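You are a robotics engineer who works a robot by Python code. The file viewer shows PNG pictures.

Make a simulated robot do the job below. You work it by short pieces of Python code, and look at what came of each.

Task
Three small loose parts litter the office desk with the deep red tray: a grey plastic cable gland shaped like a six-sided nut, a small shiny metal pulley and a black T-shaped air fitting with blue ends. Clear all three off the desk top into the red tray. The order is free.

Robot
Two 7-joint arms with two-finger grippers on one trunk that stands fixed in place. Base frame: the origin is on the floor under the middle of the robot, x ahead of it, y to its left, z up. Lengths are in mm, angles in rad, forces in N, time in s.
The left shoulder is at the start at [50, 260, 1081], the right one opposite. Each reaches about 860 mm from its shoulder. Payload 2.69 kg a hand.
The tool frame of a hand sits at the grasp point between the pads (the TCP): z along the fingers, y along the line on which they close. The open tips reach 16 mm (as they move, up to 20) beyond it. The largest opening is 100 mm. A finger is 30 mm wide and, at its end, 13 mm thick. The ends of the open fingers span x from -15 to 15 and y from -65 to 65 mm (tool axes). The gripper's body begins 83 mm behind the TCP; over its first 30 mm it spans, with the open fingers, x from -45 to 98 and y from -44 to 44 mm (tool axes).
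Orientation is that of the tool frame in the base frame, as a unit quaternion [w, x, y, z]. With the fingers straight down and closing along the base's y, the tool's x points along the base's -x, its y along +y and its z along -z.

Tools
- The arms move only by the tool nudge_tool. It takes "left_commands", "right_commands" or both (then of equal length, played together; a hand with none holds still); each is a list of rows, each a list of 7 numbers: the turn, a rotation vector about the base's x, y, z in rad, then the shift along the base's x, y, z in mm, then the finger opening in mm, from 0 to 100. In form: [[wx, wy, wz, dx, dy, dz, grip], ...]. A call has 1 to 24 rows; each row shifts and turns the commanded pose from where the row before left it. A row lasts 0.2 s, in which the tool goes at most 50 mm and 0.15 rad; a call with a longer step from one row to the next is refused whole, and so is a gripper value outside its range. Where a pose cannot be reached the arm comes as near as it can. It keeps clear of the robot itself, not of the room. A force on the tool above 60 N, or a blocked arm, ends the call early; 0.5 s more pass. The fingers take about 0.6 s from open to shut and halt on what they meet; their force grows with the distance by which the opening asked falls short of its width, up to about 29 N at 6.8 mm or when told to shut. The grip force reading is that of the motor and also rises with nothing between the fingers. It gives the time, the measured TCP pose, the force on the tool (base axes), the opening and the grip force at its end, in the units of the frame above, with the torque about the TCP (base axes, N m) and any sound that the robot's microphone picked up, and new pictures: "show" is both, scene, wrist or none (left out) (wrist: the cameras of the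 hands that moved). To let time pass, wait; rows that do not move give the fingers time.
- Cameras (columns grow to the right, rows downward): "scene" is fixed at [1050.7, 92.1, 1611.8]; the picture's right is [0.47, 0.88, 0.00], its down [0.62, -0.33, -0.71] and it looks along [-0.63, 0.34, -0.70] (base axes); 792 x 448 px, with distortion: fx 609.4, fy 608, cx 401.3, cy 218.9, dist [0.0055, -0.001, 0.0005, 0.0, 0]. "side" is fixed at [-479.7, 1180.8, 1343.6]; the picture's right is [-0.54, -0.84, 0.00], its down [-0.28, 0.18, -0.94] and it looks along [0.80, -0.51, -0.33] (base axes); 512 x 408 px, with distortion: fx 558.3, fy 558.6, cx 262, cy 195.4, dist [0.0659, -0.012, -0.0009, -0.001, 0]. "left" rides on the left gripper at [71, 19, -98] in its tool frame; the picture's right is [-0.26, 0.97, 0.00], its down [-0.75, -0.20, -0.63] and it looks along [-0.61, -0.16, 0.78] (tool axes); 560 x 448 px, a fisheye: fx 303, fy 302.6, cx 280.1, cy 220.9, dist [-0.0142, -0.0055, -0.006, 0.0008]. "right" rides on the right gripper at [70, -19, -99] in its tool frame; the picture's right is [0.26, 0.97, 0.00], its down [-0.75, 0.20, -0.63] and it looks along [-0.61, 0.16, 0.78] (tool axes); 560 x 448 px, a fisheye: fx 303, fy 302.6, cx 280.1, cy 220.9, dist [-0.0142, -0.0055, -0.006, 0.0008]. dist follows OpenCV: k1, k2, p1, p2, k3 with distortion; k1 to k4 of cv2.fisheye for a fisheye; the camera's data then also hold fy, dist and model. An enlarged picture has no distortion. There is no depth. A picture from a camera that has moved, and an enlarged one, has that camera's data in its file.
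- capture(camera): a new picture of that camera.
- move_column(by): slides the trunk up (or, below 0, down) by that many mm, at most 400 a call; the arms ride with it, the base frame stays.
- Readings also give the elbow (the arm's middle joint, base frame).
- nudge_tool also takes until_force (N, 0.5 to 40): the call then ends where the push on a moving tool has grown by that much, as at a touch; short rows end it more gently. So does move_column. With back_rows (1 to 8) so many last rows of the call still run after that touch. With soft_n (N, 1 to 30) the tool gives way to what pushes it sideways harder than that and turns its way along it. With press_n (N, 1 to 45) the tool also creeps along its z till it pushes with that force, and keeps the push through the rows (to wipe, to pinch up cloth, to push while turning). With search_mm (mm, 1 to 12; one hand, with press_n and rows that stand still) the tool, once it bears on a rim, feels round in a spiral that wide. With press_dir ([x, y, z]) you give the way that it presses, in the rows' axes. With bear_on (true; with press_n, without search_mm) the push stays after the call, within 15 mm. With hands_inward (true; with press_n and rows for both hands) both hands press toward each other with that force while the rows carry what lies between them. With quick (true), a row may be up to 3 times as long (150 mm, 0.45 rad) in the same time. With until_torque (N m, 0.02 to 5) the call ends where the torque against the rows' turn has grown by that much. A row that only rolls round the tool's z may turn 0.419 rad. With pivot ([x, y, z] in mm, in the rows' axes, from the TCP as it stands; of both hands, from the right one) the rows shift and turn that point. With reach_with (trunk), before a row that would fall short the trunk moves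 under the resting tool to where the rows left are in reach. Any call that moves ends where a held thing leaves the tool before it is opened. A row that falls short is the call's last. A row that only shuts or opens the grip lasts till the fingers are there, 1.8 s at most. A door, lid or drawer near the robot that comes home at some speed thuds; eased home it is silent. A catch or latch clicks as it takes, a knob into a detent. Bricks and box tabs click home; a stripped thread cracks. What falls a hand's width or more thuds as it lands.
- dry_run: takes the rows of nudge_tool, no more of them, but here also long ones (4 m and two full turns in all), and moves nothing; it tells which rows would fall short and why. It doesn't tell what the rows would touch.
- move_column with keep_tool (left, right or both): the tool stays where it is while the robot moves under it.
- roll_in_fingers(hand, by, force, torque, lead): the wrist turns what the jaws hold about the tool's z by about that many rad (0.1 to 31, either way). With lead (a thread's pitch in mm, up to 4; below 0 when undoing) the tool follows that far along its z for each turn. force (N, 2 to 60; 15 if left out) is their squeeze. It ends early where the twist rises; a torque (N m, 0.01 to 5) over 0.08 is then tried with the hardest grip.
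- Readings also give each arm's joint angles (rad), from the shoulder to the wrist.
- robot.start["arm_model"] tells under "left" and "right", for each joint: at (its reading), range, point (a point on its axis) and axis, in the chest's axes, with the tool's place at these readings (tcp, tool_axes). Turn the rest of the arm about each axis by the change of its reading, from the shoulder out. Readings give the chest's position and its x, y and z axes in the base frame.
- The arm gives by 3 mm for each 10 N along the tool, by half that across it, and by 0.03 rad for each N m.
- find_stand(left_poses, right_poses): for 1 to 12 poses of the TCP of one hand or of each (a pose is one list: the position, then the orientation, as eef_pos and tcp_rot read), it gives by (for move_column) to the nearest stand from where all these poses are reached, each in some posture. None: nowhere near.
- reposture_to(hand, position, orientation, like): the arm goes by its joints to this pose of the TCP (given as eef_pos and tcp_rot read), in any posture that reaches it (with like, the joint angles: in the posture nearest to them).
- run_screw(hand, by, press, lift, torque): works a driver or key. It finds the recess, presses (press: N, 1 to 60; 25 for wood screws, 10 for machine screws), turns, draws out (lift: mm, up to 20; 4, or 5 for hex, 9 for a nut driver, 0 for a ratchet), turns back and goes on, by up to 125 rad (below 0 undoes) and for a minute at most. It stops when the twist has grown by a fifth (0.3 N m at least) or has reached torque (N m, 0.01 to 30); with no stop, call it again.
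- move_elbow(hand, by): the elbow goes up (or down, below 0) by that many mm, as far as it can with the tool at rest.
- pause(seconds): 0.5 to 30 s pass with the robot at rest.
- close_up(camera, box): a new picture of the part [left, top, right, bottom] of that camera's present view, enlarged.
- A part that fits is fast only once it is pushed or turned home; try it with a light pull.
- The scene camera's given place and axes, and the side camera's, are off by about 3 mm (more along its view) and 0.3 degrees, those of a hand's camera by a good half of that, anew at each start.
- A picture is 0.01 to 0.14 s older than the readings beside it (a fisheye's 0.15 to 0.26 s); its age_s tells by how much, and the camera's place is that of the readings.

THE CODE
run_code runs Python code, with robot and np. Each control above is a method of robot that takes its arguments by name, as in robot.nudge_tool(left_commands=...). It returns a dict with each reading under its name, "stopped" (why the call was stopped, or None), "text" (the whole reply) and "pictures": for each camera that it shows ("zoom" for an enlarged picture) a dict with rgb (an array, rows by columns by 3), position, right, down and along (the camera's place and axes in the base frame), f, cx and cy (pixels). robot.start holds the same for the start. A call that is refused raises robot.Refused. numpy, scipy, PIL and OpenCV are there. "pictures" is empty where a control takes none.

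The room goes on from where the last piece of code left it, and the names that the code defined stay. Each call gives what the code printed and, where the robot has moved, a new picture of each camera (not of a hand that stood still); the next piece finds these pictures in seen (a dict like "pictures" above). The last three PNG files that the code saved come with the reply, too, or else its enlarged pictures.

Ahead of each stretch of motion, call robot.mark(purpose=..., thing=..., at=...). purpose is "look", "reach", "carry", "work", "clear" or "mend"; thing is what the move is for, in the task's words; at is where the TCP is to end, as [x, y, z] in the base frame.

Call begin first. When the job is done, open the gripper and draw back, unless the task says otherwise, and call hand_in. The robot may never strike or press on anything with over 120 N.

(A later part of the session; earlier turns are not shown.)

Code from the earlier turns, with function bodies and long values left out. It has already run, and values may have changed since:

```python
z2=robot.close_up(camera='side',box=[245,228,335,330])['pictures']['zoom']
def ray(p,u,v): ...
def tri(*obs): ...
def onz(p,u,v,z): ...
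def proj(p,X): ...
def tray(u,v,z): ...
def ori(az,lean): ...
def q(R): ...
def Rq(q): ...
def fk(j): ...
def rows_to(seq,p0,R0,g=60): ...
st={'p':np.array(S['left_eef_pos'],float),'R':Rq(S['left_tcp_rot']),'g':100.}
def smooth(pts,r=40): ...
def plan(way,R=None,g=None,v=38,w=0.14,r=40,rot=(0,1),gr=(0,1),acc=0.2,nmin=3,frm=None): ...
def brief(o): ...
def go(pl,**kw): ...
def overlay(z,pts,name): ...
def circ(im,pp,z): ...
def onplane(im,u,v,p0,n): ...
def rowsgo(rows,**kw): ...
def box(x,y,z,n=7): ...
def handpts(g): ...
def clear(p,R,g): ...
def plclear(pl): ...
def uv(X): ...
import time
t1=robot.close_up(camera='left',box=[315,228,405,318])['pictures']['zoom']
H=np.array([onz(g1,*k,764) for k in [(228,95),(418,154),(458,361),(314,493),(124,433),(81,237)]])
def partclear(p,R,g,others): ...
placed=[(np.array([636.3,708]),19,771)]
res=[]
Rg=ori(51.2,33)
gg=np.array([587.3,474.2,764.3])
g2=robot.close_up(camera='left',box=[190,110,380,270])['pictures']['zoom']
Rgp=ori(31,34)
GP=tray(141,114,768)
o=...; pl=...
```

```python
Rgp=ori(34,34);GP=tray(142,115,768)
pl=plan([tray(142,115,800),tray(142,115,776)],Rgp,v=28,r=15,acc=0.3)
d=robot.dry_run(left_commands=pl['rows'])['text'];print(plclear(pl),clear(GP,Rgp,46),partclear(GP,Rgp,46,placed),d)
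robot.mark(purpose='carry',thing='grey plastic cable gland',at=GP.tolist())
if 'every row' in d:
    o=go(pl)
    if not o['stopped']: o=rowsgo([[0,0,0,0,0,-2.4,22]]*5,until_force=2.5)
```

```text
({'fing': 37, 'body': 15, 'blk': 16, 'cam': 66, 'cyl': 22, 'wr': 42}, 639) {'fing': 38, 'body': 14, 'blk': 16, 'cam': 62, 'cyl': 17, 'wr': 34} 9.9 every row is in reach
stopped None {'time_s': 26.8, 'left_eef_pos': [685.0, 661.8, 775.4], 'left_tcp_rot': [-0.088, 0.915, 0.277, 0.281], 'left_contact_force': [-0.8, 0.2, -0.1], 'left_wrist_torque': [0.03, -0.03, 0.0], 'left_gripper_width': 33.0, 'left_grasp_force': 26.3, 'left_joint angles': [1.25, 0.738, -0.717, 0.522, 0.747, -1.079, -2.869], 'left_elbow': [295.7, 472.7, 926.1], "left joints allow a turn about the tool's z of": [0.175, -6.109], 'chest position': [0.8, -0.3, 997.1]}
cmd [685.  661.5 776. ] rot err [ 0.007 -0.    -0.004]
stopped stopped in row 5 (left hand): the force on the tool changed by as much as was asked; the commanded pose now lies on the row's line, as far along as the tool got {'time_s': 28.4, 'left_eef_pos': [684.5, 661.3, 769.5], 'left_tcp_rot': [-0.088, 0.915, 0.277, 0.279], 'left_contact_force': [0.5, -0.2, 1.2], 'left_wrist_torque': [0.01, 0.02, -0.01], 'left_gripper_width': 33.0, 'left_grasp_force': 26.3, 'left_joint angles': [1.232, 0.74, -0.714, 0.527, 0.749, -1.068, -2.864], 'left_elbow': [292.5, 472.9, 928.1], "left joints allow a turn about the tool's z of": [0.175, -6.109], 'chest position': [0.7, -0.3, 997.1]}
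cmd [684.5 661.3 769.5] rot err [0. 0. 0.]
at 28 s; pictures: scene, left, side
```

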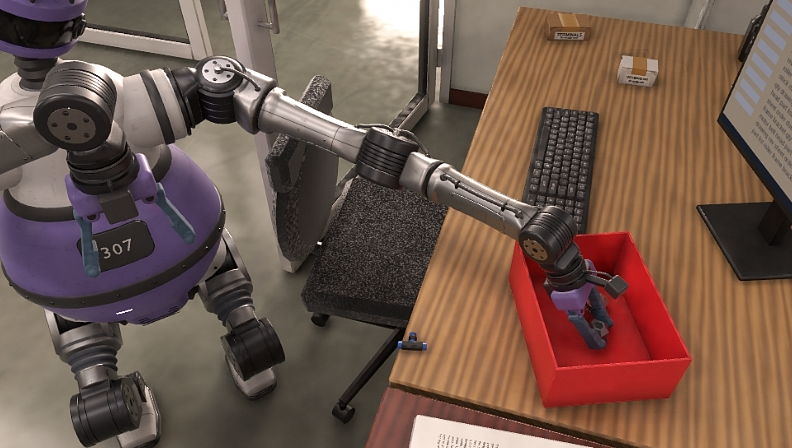

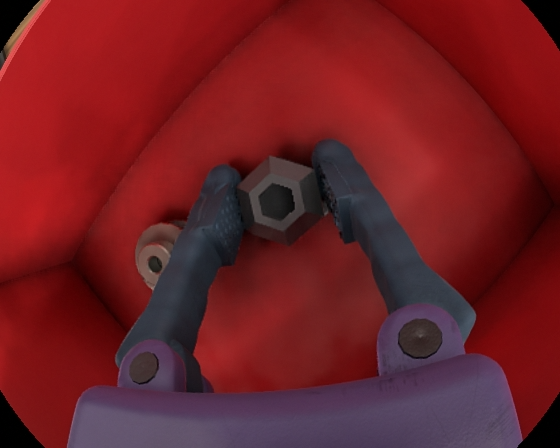

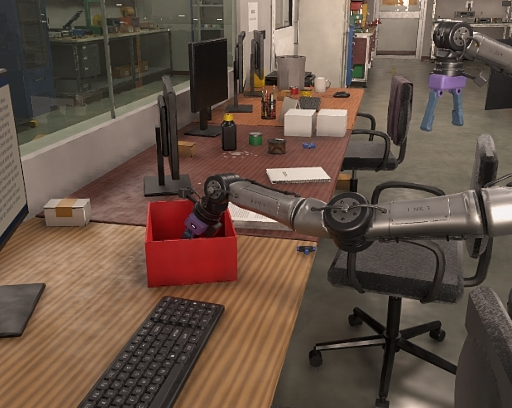

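```python
placed.append((np.array([686.5,663]),21,777))
Rt=ori(57.7,11);zt=Rt.as_matrix()[:,2]
gt=np.array([549.4,388.5,762.]);pre=gt-52*zt
pl=plan([tray(142,113,810),tray(138,88,912),pre+[0,0,100],pre],Rt,56,v=40,r=60,rot=(0.2,0.95),gr=(0.35,0.8),acc=0.2,frm=dict(st,g=45))
c=plclear(pl);d=robot.dry_run(left_commands=pl['rows'])['text'];print(len(pl['rows']),c,d)
if 'every row' in d and min(c[0].values())>=12:
    robot.mark(purpose='clear',thing='grey plastic cable gland',at=tray(138,88,900).tolist())
    o=rowsgo([[0,0,0,0,0,0,45]])
    robot.mark(purpose='reach',thing='black T-shaped air fitting',at=gt.tolist())
    o=go(pl)
    time.sleep(0.4)
    t2=robot.close_up(camera='left',box=[220,80,350,210])['pictures']['zoom']
```

```text
16 ({'fing': 36, 'body': 13, 'blk': 15, 'cam': 62, 'cyl': 18, 'wr': 35}, 639) every row is in reach
stopped None {'time_s': 29.1, 'left_eef_pos': [684.5, 661.3, 769.5], 'left_tcp_rot': [-0.088, 0.915, 0.277, 0.279], 'left_contact_force': [0.9, -0.2, -0.4], 'left_mean force': [0.13, -0.03, 0.5], 'left_wrist_torque': [0.01, 0.01, 0.02], 'left_gripper_width': 45.8, 'left_grasp_force': 0.0, 'left_joint angles': [1.232, 0.74, -0.714, 0.529, 0.749, -1.068, -2.864], 'left_elbow': [292.5, 472.9, 928.1], "left joints allow a turn about the tool's z of": [0.175, -6.109], 'chest position': [0.7, -0.3, 997.1]}
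cmd [684.5 661.3 769.5] rot err [0. 0. 0.]
stopped None {'time_s': 32.8, 'left_eef_pos': [544.1, 380.0, 813.0], 'left_tcp_rot': [-0.047, 0.871, 0.481, 0.084], 'left_contact_force': [0.6, -0.2, 0.6], 'left_wrist_torque': [-0.03, 0.0, -0.03], 'left_gripper_width': 54.6, 'left_grasp_force': 0.1, 'left_joint angles': [1.328, 0.937, -1.182, 1.604, 1.234, -1.773, -1.546], 'left_elbow': [255.1, 518.1, 953.8], "left joints allow a turn about the tool's z of": [1.396, -4.538], 'chest position': [0.7, -0.3, 997.4]}
cmd [544.1 380.1 813. ] rot err [0.001 0.    0.002]
at 33 s; pictures: scene, left, side, 089_zoom.png
```

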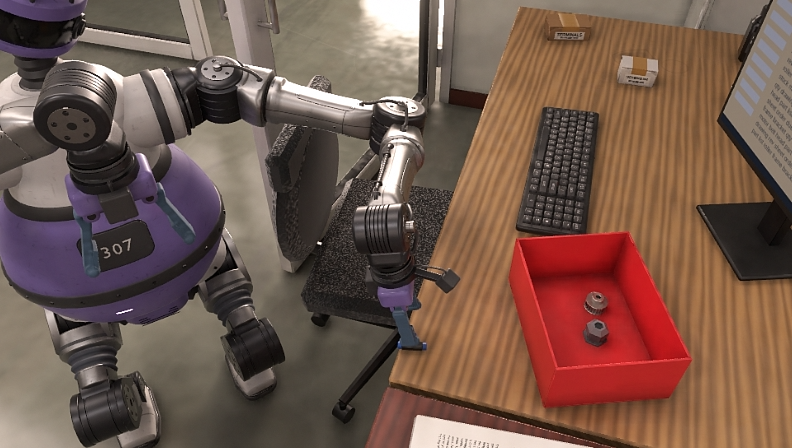

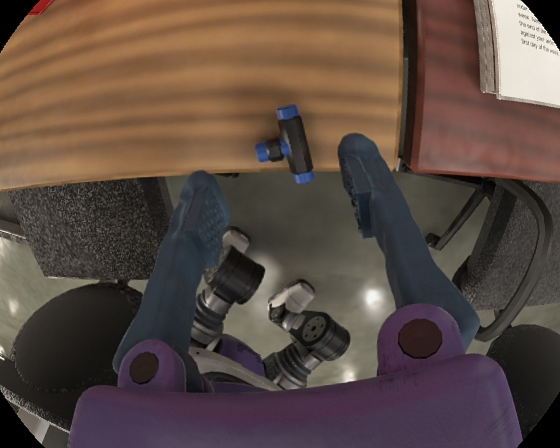

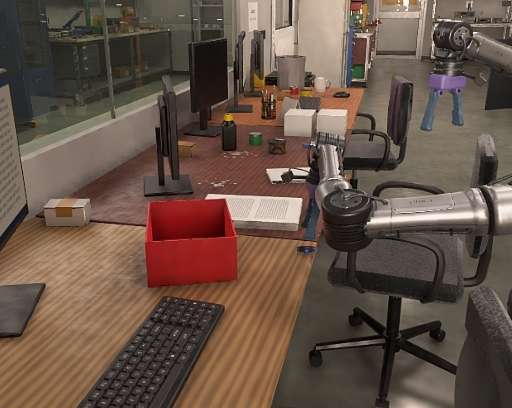

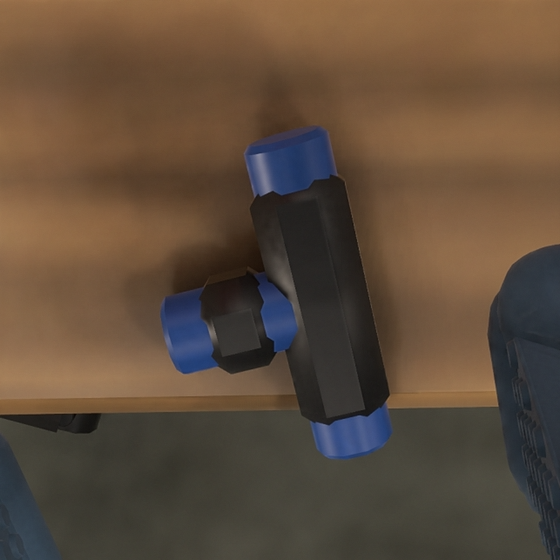

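```python
r1=onz(t2,299,203,754);r2=onz(t2,344,413,754);se=onz(t2,169,337,747);e1=onz(t2,285,139,747)
print(e1,r1,r2,(r1+r2)/2,se,np.degrees(np.arctan2(*(r1-r2)[1::-1])), onz(t2,368,288,747))
print(tri((t2,285,139),(z2,283,83)),tri((t2,169,337),(z2,322,97)),tri((t2,299,203),(t1,257,163)),tri((t2,344,413),(t1,335,415)))
res=[]
for az in (45,55,62,68):
  for ln in (12,15,18):
    R=ori(az,ln)
    for v in range(72,100,4):
      for u in range(110,50,-2):
        p=tray(u,v,766)
        if np.linalg.norm(p-205*R.as_matrix()[:,2]-[50,259,997])<=638:
            a,b=min(clear(p,R,44).values()),partclear(p,R,44,placed);res.append((min(a,b-5),a,b,u,v,az,ln));break
for r in sorted(res,reverse=True)[:14]: print(r)
```

```text
[568.3 402.3 747. ] [564.4 395.6 754. ] [547.4 369.7 754. ] [555.9  382.65 754.  ] [535.8 395.6 747. ] 56.720280190289316 [561.9 379.1 747. ]
(array([568.5, 402.7, 746.2]), [0.6, 0.6]) (array([536.3, 396.2, 747.6]), [0.6, 0.6]) (array([562.9, 394.5, 743.7]), [0.1, 0.1]) (array([545.4, 367.3, 744.3]), [0.2, 0.2])
(9, 9, np.float64(16.7), 64, 84, 62, 15)
(np.float64(8.8), 9, np.float64(13.8), 74, 84, 45, 15)
(8, 8, np.float64(16.3), 70, 84, 55, 15)
(8, 8, np.float64(15.1), 58, 84, 68, 15)
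(np.float64(6.1), 7, np.float64(11.1), 74, 88, 62, 18)
(6, 6, np.float64(25.8), 60, 76, 62, 12)
(6, 6, np.float64(23.9), 56, 76, 68, 12)
(np.float64(5.5), 7, np.float64(10.5), 68, 88, 68, 18)
(5, 5, np.float64(26.2), 64, 76, 55, 12)
(5, 5, np.float64(24.1), 68, 76, 45, 12)
(5, 5, np.float64(19.7), 70, 80, 62, 15)
(5, 5, np.float64(19.5), 64, 80, 68, 15)
(5, 5, np.float64(15.1), 80, 80, 45, 15)
(4, 4, np.float64(16.1), 76, 80, 55, 15)
at 33 s; pictures: none, as the robot has not moved
```

```python
Rt=ori(57.1,11);gt=np.array([549.0,387.6,760.8])
robot.mark(purpose='reach',thing='black T-shaped air fitting',at=gt.tolist())
o=go(plan([gt+[0,0,6]],Rt,50,v=18,acc=0.3))
if not o['stopped']: o=rowsgo([[0,0,0,0,0,-3,50]]*2,until_force=2)
time.sleep(0.3)
t3=robot.close_up(camera='left',box=[190,110,380,270])['pictures']['zoom']
s2=robot.close_up(camera='side',box=[275,222,340,272])['pictures']['zoom']
s3=robot.close_up(camera='scene',box=[365,310,465,375])['pictures']['zoom']
```

```text
stopped None {'time_s': 33.9, 'left_eef_pos': [548.9, 387.5, 765.2], 'left_tcp_rot': [-0.046, 0.874, 0.476, 0.084], 'left_contact_force': [-0.4, -0.4, 0.1], 'left_wrist_torque': [0.0, 0.02, -0.01], 'left_gripper_width': 50.5, 'left_grasp_force': 0.1, 'left_joint angles': [1.25, 0.937, -1.204, 1.571, 1.189, -1.677, -1.573], 'left_elbow': [250.8, 518.8, 938.1], "left joints allow a turn about the tool's z of": [1.396, -4.712], 'chest position': [0.7, -0.3, 997.4]}
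cmd [549.  387.6 766.8] rot err [0.    0.    0.001]
stopped stopped in row 2 (left hand): the force on the tool changed by as much as was asked; the commanded pose now lies on the row's line, as far along as the tool got {'time_s': 35.3, 'left_eef_pos': [549.5, 387.4, 760.7], 'left_tcp_rot': [-0.046, 0.874, 0.476, 0.084], 'left_contact_force': [-0.5, 0.5, 0.5], 'left_wrist_torque': [-0.01, -0.03, 0.04], 'left_gripper_width': 50.5, 'left_grasp_force': 0.1, 'left_joint angles': [1.243, 0.937, -1.206, 1.569, 1.183, -1.667, -1.573], 'left_elbow': [249.3, 514.5, 934.8], "left joints allow a turn about the tool's z of": [1.396, -4.712], 'chest position': [0.7, -0.3, 997.3]}
cmd [549.5 387.4 760.7] rot err [0. 0. 0.]
at 35 s; pictures: scene, left, side, 093_zoom.png, 094_zoom.png, 095_zoom.png
```

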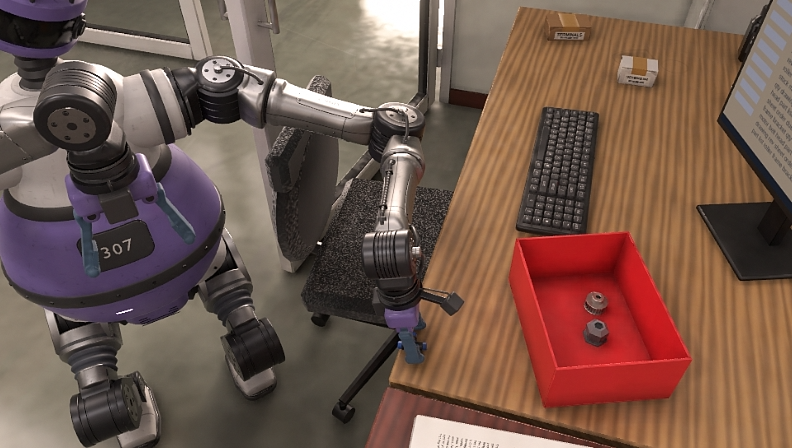

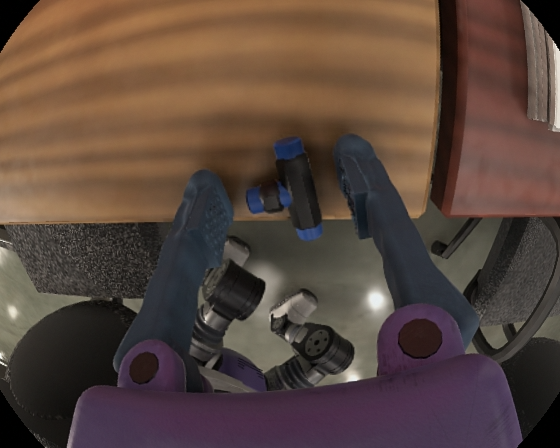

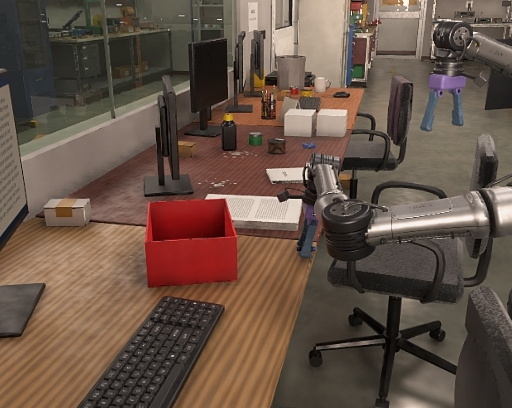

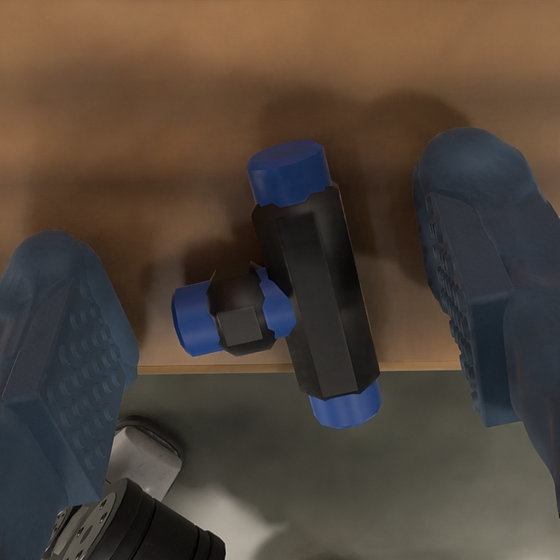

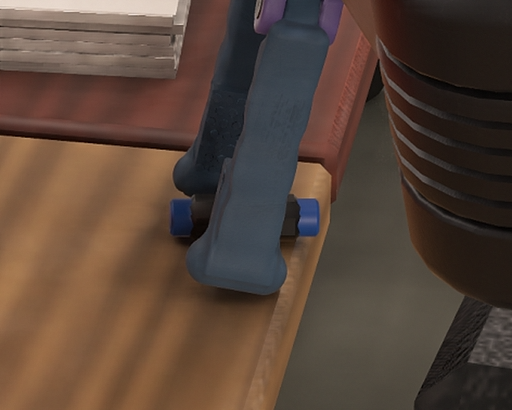

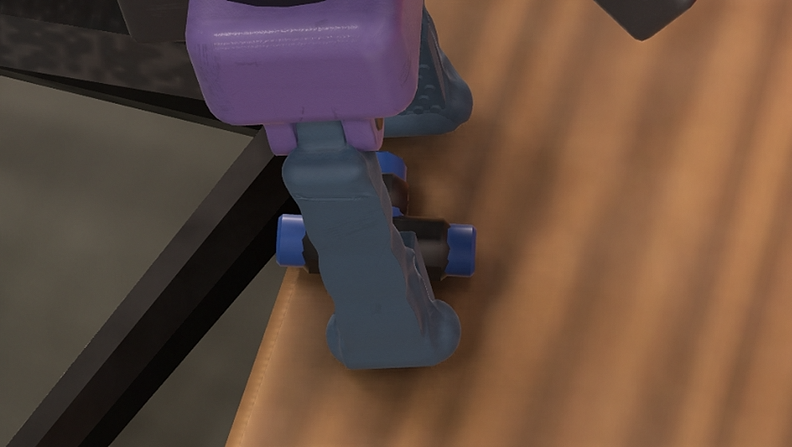

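```python
o=rowsgo([[0,0,0,0,0,0.8,40],[0,0,0,0,0,0,20]])
time.sleep(0.3)
t3=robot.close_up(camera='left',box=[190,110,380,270])['pictures']['zoom']
```

```text
stopped None {'time_s': 36.4, 'left_eef_pos': [549.6, 387.6, 761.2], 'left_tcp_rot': [-0.046, 0.874, 0.476, 0.084], 'left_contact_force': [0.4, -0.6, 0.5], 'left_wrist_torque': [0.0, 0.02, -0.02], 'left_gripper_width': 26.8, 'left_grasp_force': 22.8, 'left_joint angles': [1.244, 0.937, -1.206, 1.569, 1.185, -1.67, -1.573], 'left_elbow': [249.3, 514.5, 934.8], "left joints allow a turn about the tool's z of": [1.396, -4.712], 'chest position': [0.7, -0.3, 997.3]}
cmd [549.5 387.4 761.5] rot err [0. 0. 0.]
at 36 s; pictures: scene, left, side, 098_zoom.png
```

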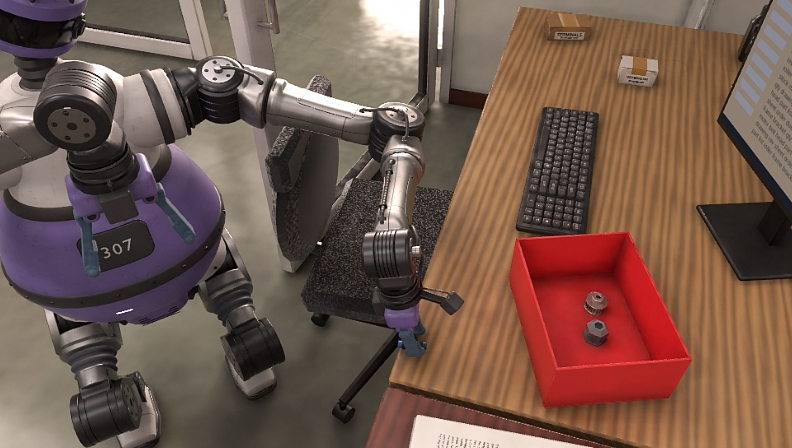

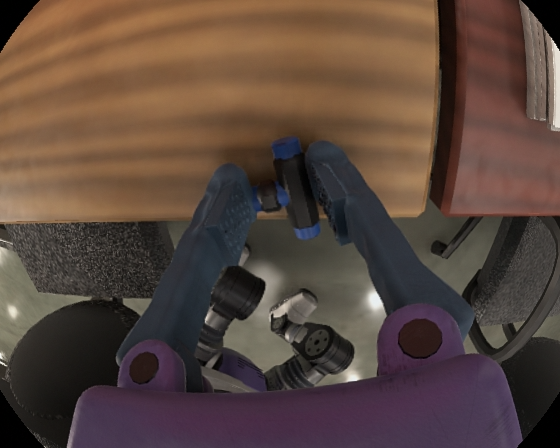

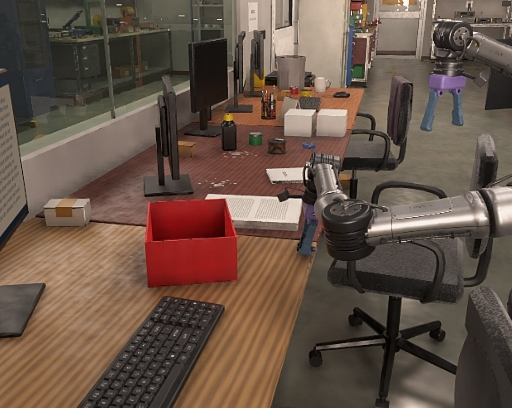

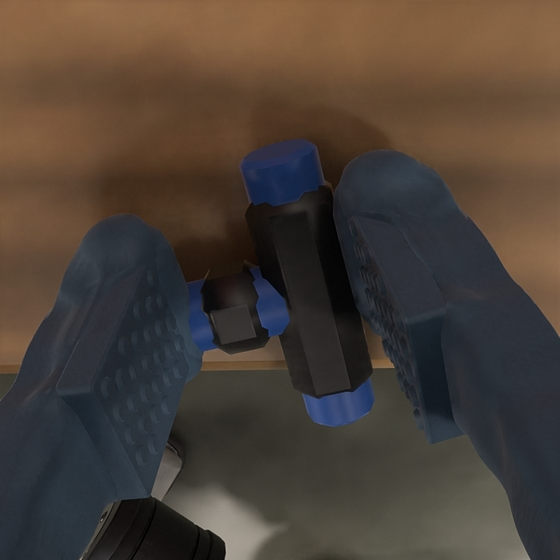

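```python
Rtp=ori(59,16);TP=tray(68,88,766)
print(clear(TP,Rtp,42),partclear(TP,Rtp,42,placed))
pl=plan([st['p']+[8,35,145],tray(69,68,908),tray(68,82,868)],Rtp,v=38,r=55,rot=(0.1,0.7),acc=0.22)
pl2=plan([tray(68,88,800),tray(68,88,773)],frm=pl,v=28,r=15,acc=0.3)
c=plclear(pl);d=robot.dry_run(left_commands=pl['rows']+pl2['rows'])['text'];print(len(pl['rows']),c,plclear(pl2),d)
if 'every row' in d and min(c[0].values())>=20:
    robot.mark(purpose='carry',thing='black T-shaped air fitting',at=TP.tolist())
    o=go(pl)
```

```text
{'fing': 15, 'body': 12, 'blk': 10, 'cam': 41, 'cyl': 21, 'wr': 61} 12.6
14 ({'fing': 33, 'body': 90, 'blk': 85, 'cam': 110, 'cyl': 116, 'wr': 161}, 637) ({'fing': 15, 'body': 12, 'blk': 12, 'cam': 46, 'cyl': 26, 'wr': 68}, 638) every row is in reach
stopped None {'time_s': 39.7, 'left_eef_pos': [602.9, 662.7, 868.9], 'left_tcp_rot': [-0.069, 0.863, 0.487, 0.12], 'left_contact_force': [0.2, 0.0, 0.3], 'left_wrist_torque': [-0.01, 0.01, 0.03], 'left_gripper_width': 26.8, 'left_grasp_force': 22.4, 'left_joint angles': [1.566, 0.845, -1.152, 0.557, 1.031, -1.569, -2.461], 'left_elbow': [282.1, 493.9, 1007.5], "left joints allow a turn about the tool's z of": [0.524, -5.585], 'chest position': [-1.1, -0.3, 998.7]}
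cmd [604.  660.7 868. ] rot err [-0.     0.003 -0.002]
at 40 s; pictures: scene, left, side
```

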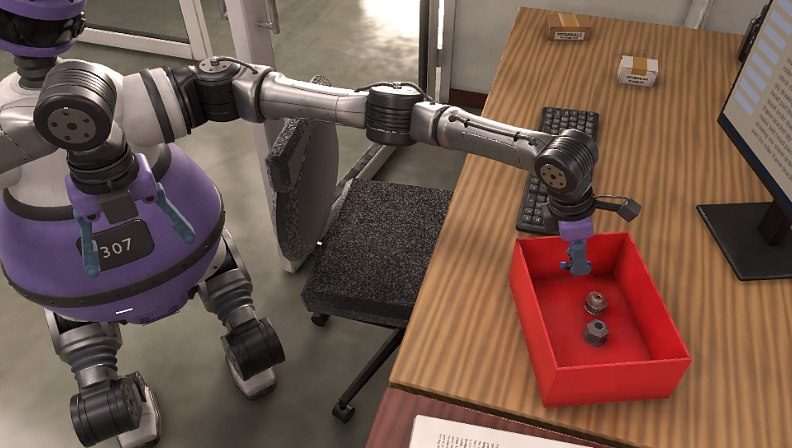

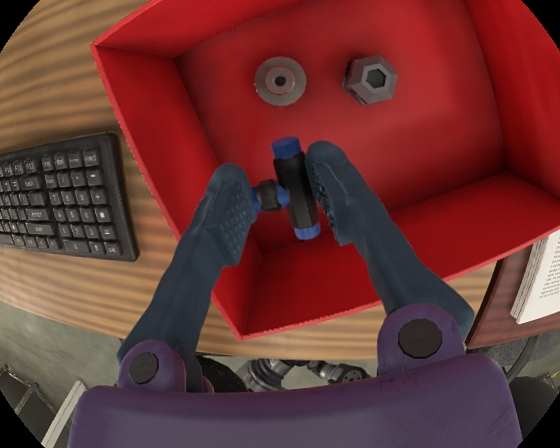

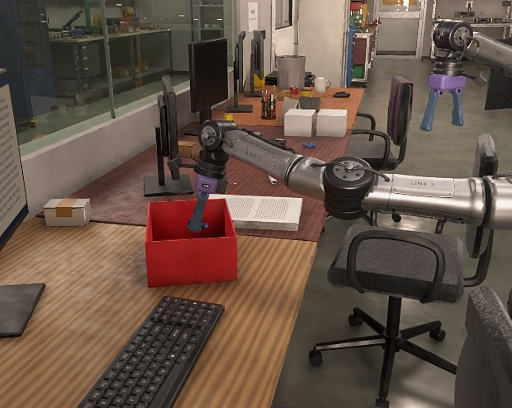

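```python
time.sleep(0.3);L=robot.capture(camera='left')['pictures']['left']
cor=[uv(onz(L,*k,848)) for k in [(241,339),(92,45),(558,231)]];pu=uv(onz(L,280,81,769));print(cor,pu)
if abs(cor[0][0])<8 and abs(cor[0][1])<8 and pu[1]>133:
    o=go(plan([tray(69,88,800),tray(69,88,773)],v=28,r=15,acc=0.3))
    if not o['stopped']: o=rowsgo([[0,0,0,0,0,-2.4,20]]*5,until_force=2.5)
```

```text
[array([  5.5,   1.2, 848. ]), array([  5.5, 194.9, 848. ]), array([229.5,  -1.6, 848. ])] [ 80.5 135.3 769. ]
stopped None {'time_s': 41.1, 'left_eef_pos': [606.7, 667.1, 774.3], 'left_tcp_rot': [-0.066, 0.862, 0.488, 0.122], 'left_contact_force': [0.9, 0.0, 0.5], 'left_wrist_torque': [-0.03, -0.01, -0.01], 'left_gripper_width': 26.8, 'left_grasp_force': 23.0, 'left_joint angles': [1.379, 0.838, -1.108, 0.531, 1.059, -1.4, -2.445], 'left_elbow': [283.8, 491.8, 962.8], "left joints allow a turn about the tool's z of": [0.524, -5.411], 'chest position': [-1.1, -0.3, 998.7]}
cmd [607.3 665.8 773. ] rot err [-0.004 -0.004 -0.   ]
stopped stopped in row 4 (left hand): the force on the tool changed by as much as was asked; the commanded pose now lies on the row's line, as far along as the tool got {'time_s': 42.4, 'left_eef_pos': [605.9, 666.0, 768.3], 'left_tcp_rot': [-0.066, 0.862, 0.488, 0.122], 'left_contact_force': [-0.2, -0.2, 0.8], 'left_wrist_torque': [-0.01, 0.0, 0.04], 'left_gripper_width': 26.8, 'left_grasp_force': 23.1, 'left_joint angles': [1.365, 0.838, -1.105, 0.536, 1.059, -1.391, -2.44], 'left_elbow': [280.9, 493.7, 961.5], "left joints allow a turn about the tool's z of": [0.524, -5.585], 'chest position': [-1.1, -0.3, 998.6]}
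cmd [605.9 666.  768.3] rot err [0. 0. 0.]
at 42 s; pictures: scene, left, side
```

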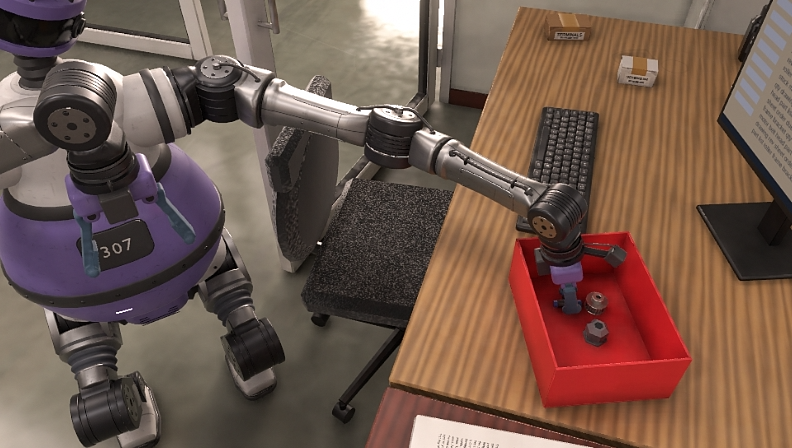

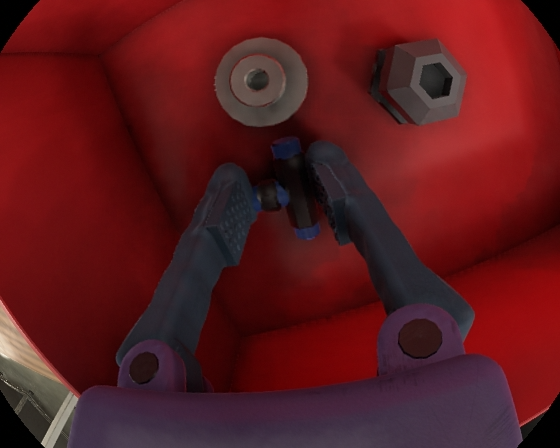

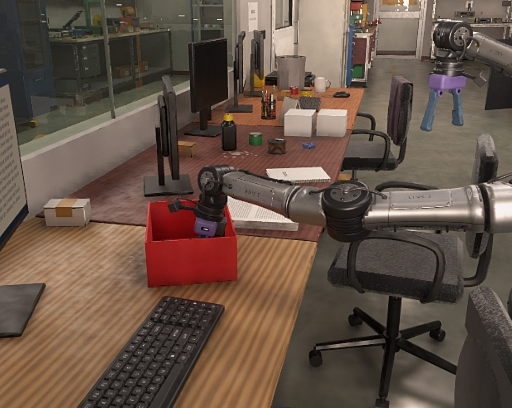

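```python
end=np.array([500,535,950.])
pl=plan([tray(69,88,810),tray(68,66,905),end],ori(59,22),100,v=38,r=50,rot=(0.35,1),gr=(0.5,1),acc=0.25,frm=dict(st,g=43))
c=plclear(pl);d=robot.dry_run(left_commands=pl['rows'])['text'];print(len(pl['rows']),c,d)
if 'every row' in d and min(c[0].values())>=9:
    robot.mark(purpose='clear',thing='black T-shaped air fitting',at=end.tolist())
    o=rowsgo([[0,0,0,0,0,0,43]])
    o=go(pl)
    f1=robot.close_up(camera='scene',box=[470,220,720,420])['pictures']['zoom']
```

```text
10 ({'fing': 15, 'body': 11, 'blk': 11, 'cam': 43, 'cyl': 23, 'wr': 63}, 638) every row is in reach
stopped None {'time_s': 43.0, 'left_eef_pos': [606.0, 666.0, 768.3], 'left_tcp_rot': [-0.066, 0.862, 0.488, 0.122], 'left_contact_force': [-0.3, 0.2, -0.7], 'left_mean force': [-0.22, 0.06, 0.06], 'left_wrist_torque': [0.01, -0.02, -0.01], 'left_gripper_width': 42.6, 'left_grasp_force': 0.0, 'left_joint angles': [1.365, 0.838, -1.105, 0.538, 1.059, -1.391, -2.438], 'left_elbow': [280.9, 493.7, 961.5], "left joints allow a turn about the tool's z of": [0.524, -5.585], 'chest position': [-1.1, -0.3, 998.7]}
cmd [605.9 666.  768.3] rot err [0. 0. 0.]
stopped None {'time_s': 45.4, 'left_eef_pos': [497.5, 536.0, 950.1], 'left_tcp_rot': [-0.096, 0.853, 0.485, 0.165], 'left_contact_force': [-0.5, 0.2, 0.5], 'left_wrist_torque': [0.02, -0.01, 0.02], 'left_gripper_width': 99.5, 'left_grasp_force': 0.1, 'left_joint angles': [1.492, 1.192, -1.037, 1.599, 1.141, -1.95, -1.883], 'left_elbow': [187.0, 560.2, 1000.0], "left joints allow a turn about the tool's z of": [1.047, -4.887], 'chest position': [-1.1, -0.3, 998.3]}
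cmd [500. 535. 950.] rot err [0.002 0.003 0.005]
at 45 s; pictures: scene, left, side, 110_zoom.png
```

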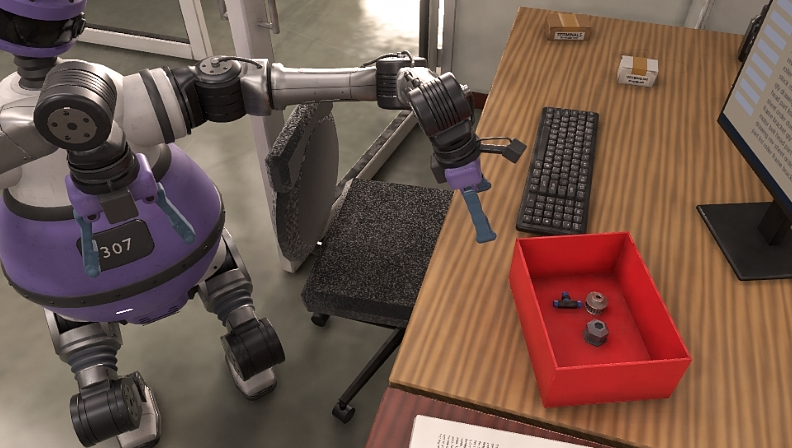

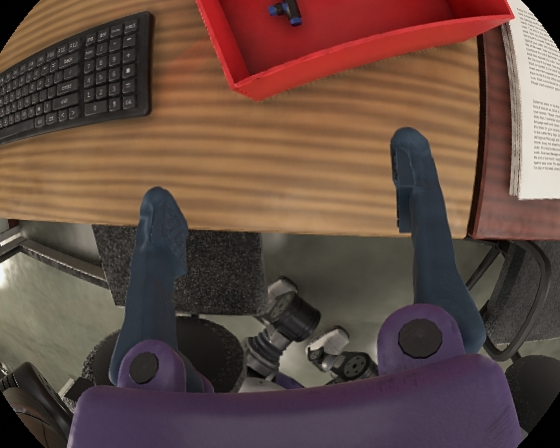

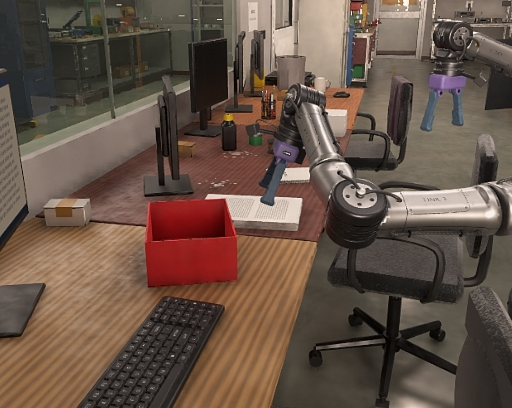

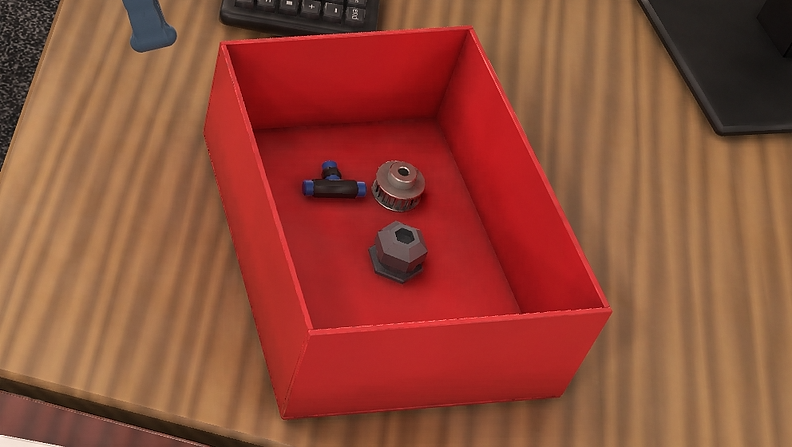

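Request:
hand_in()

```text
Handed in.
```

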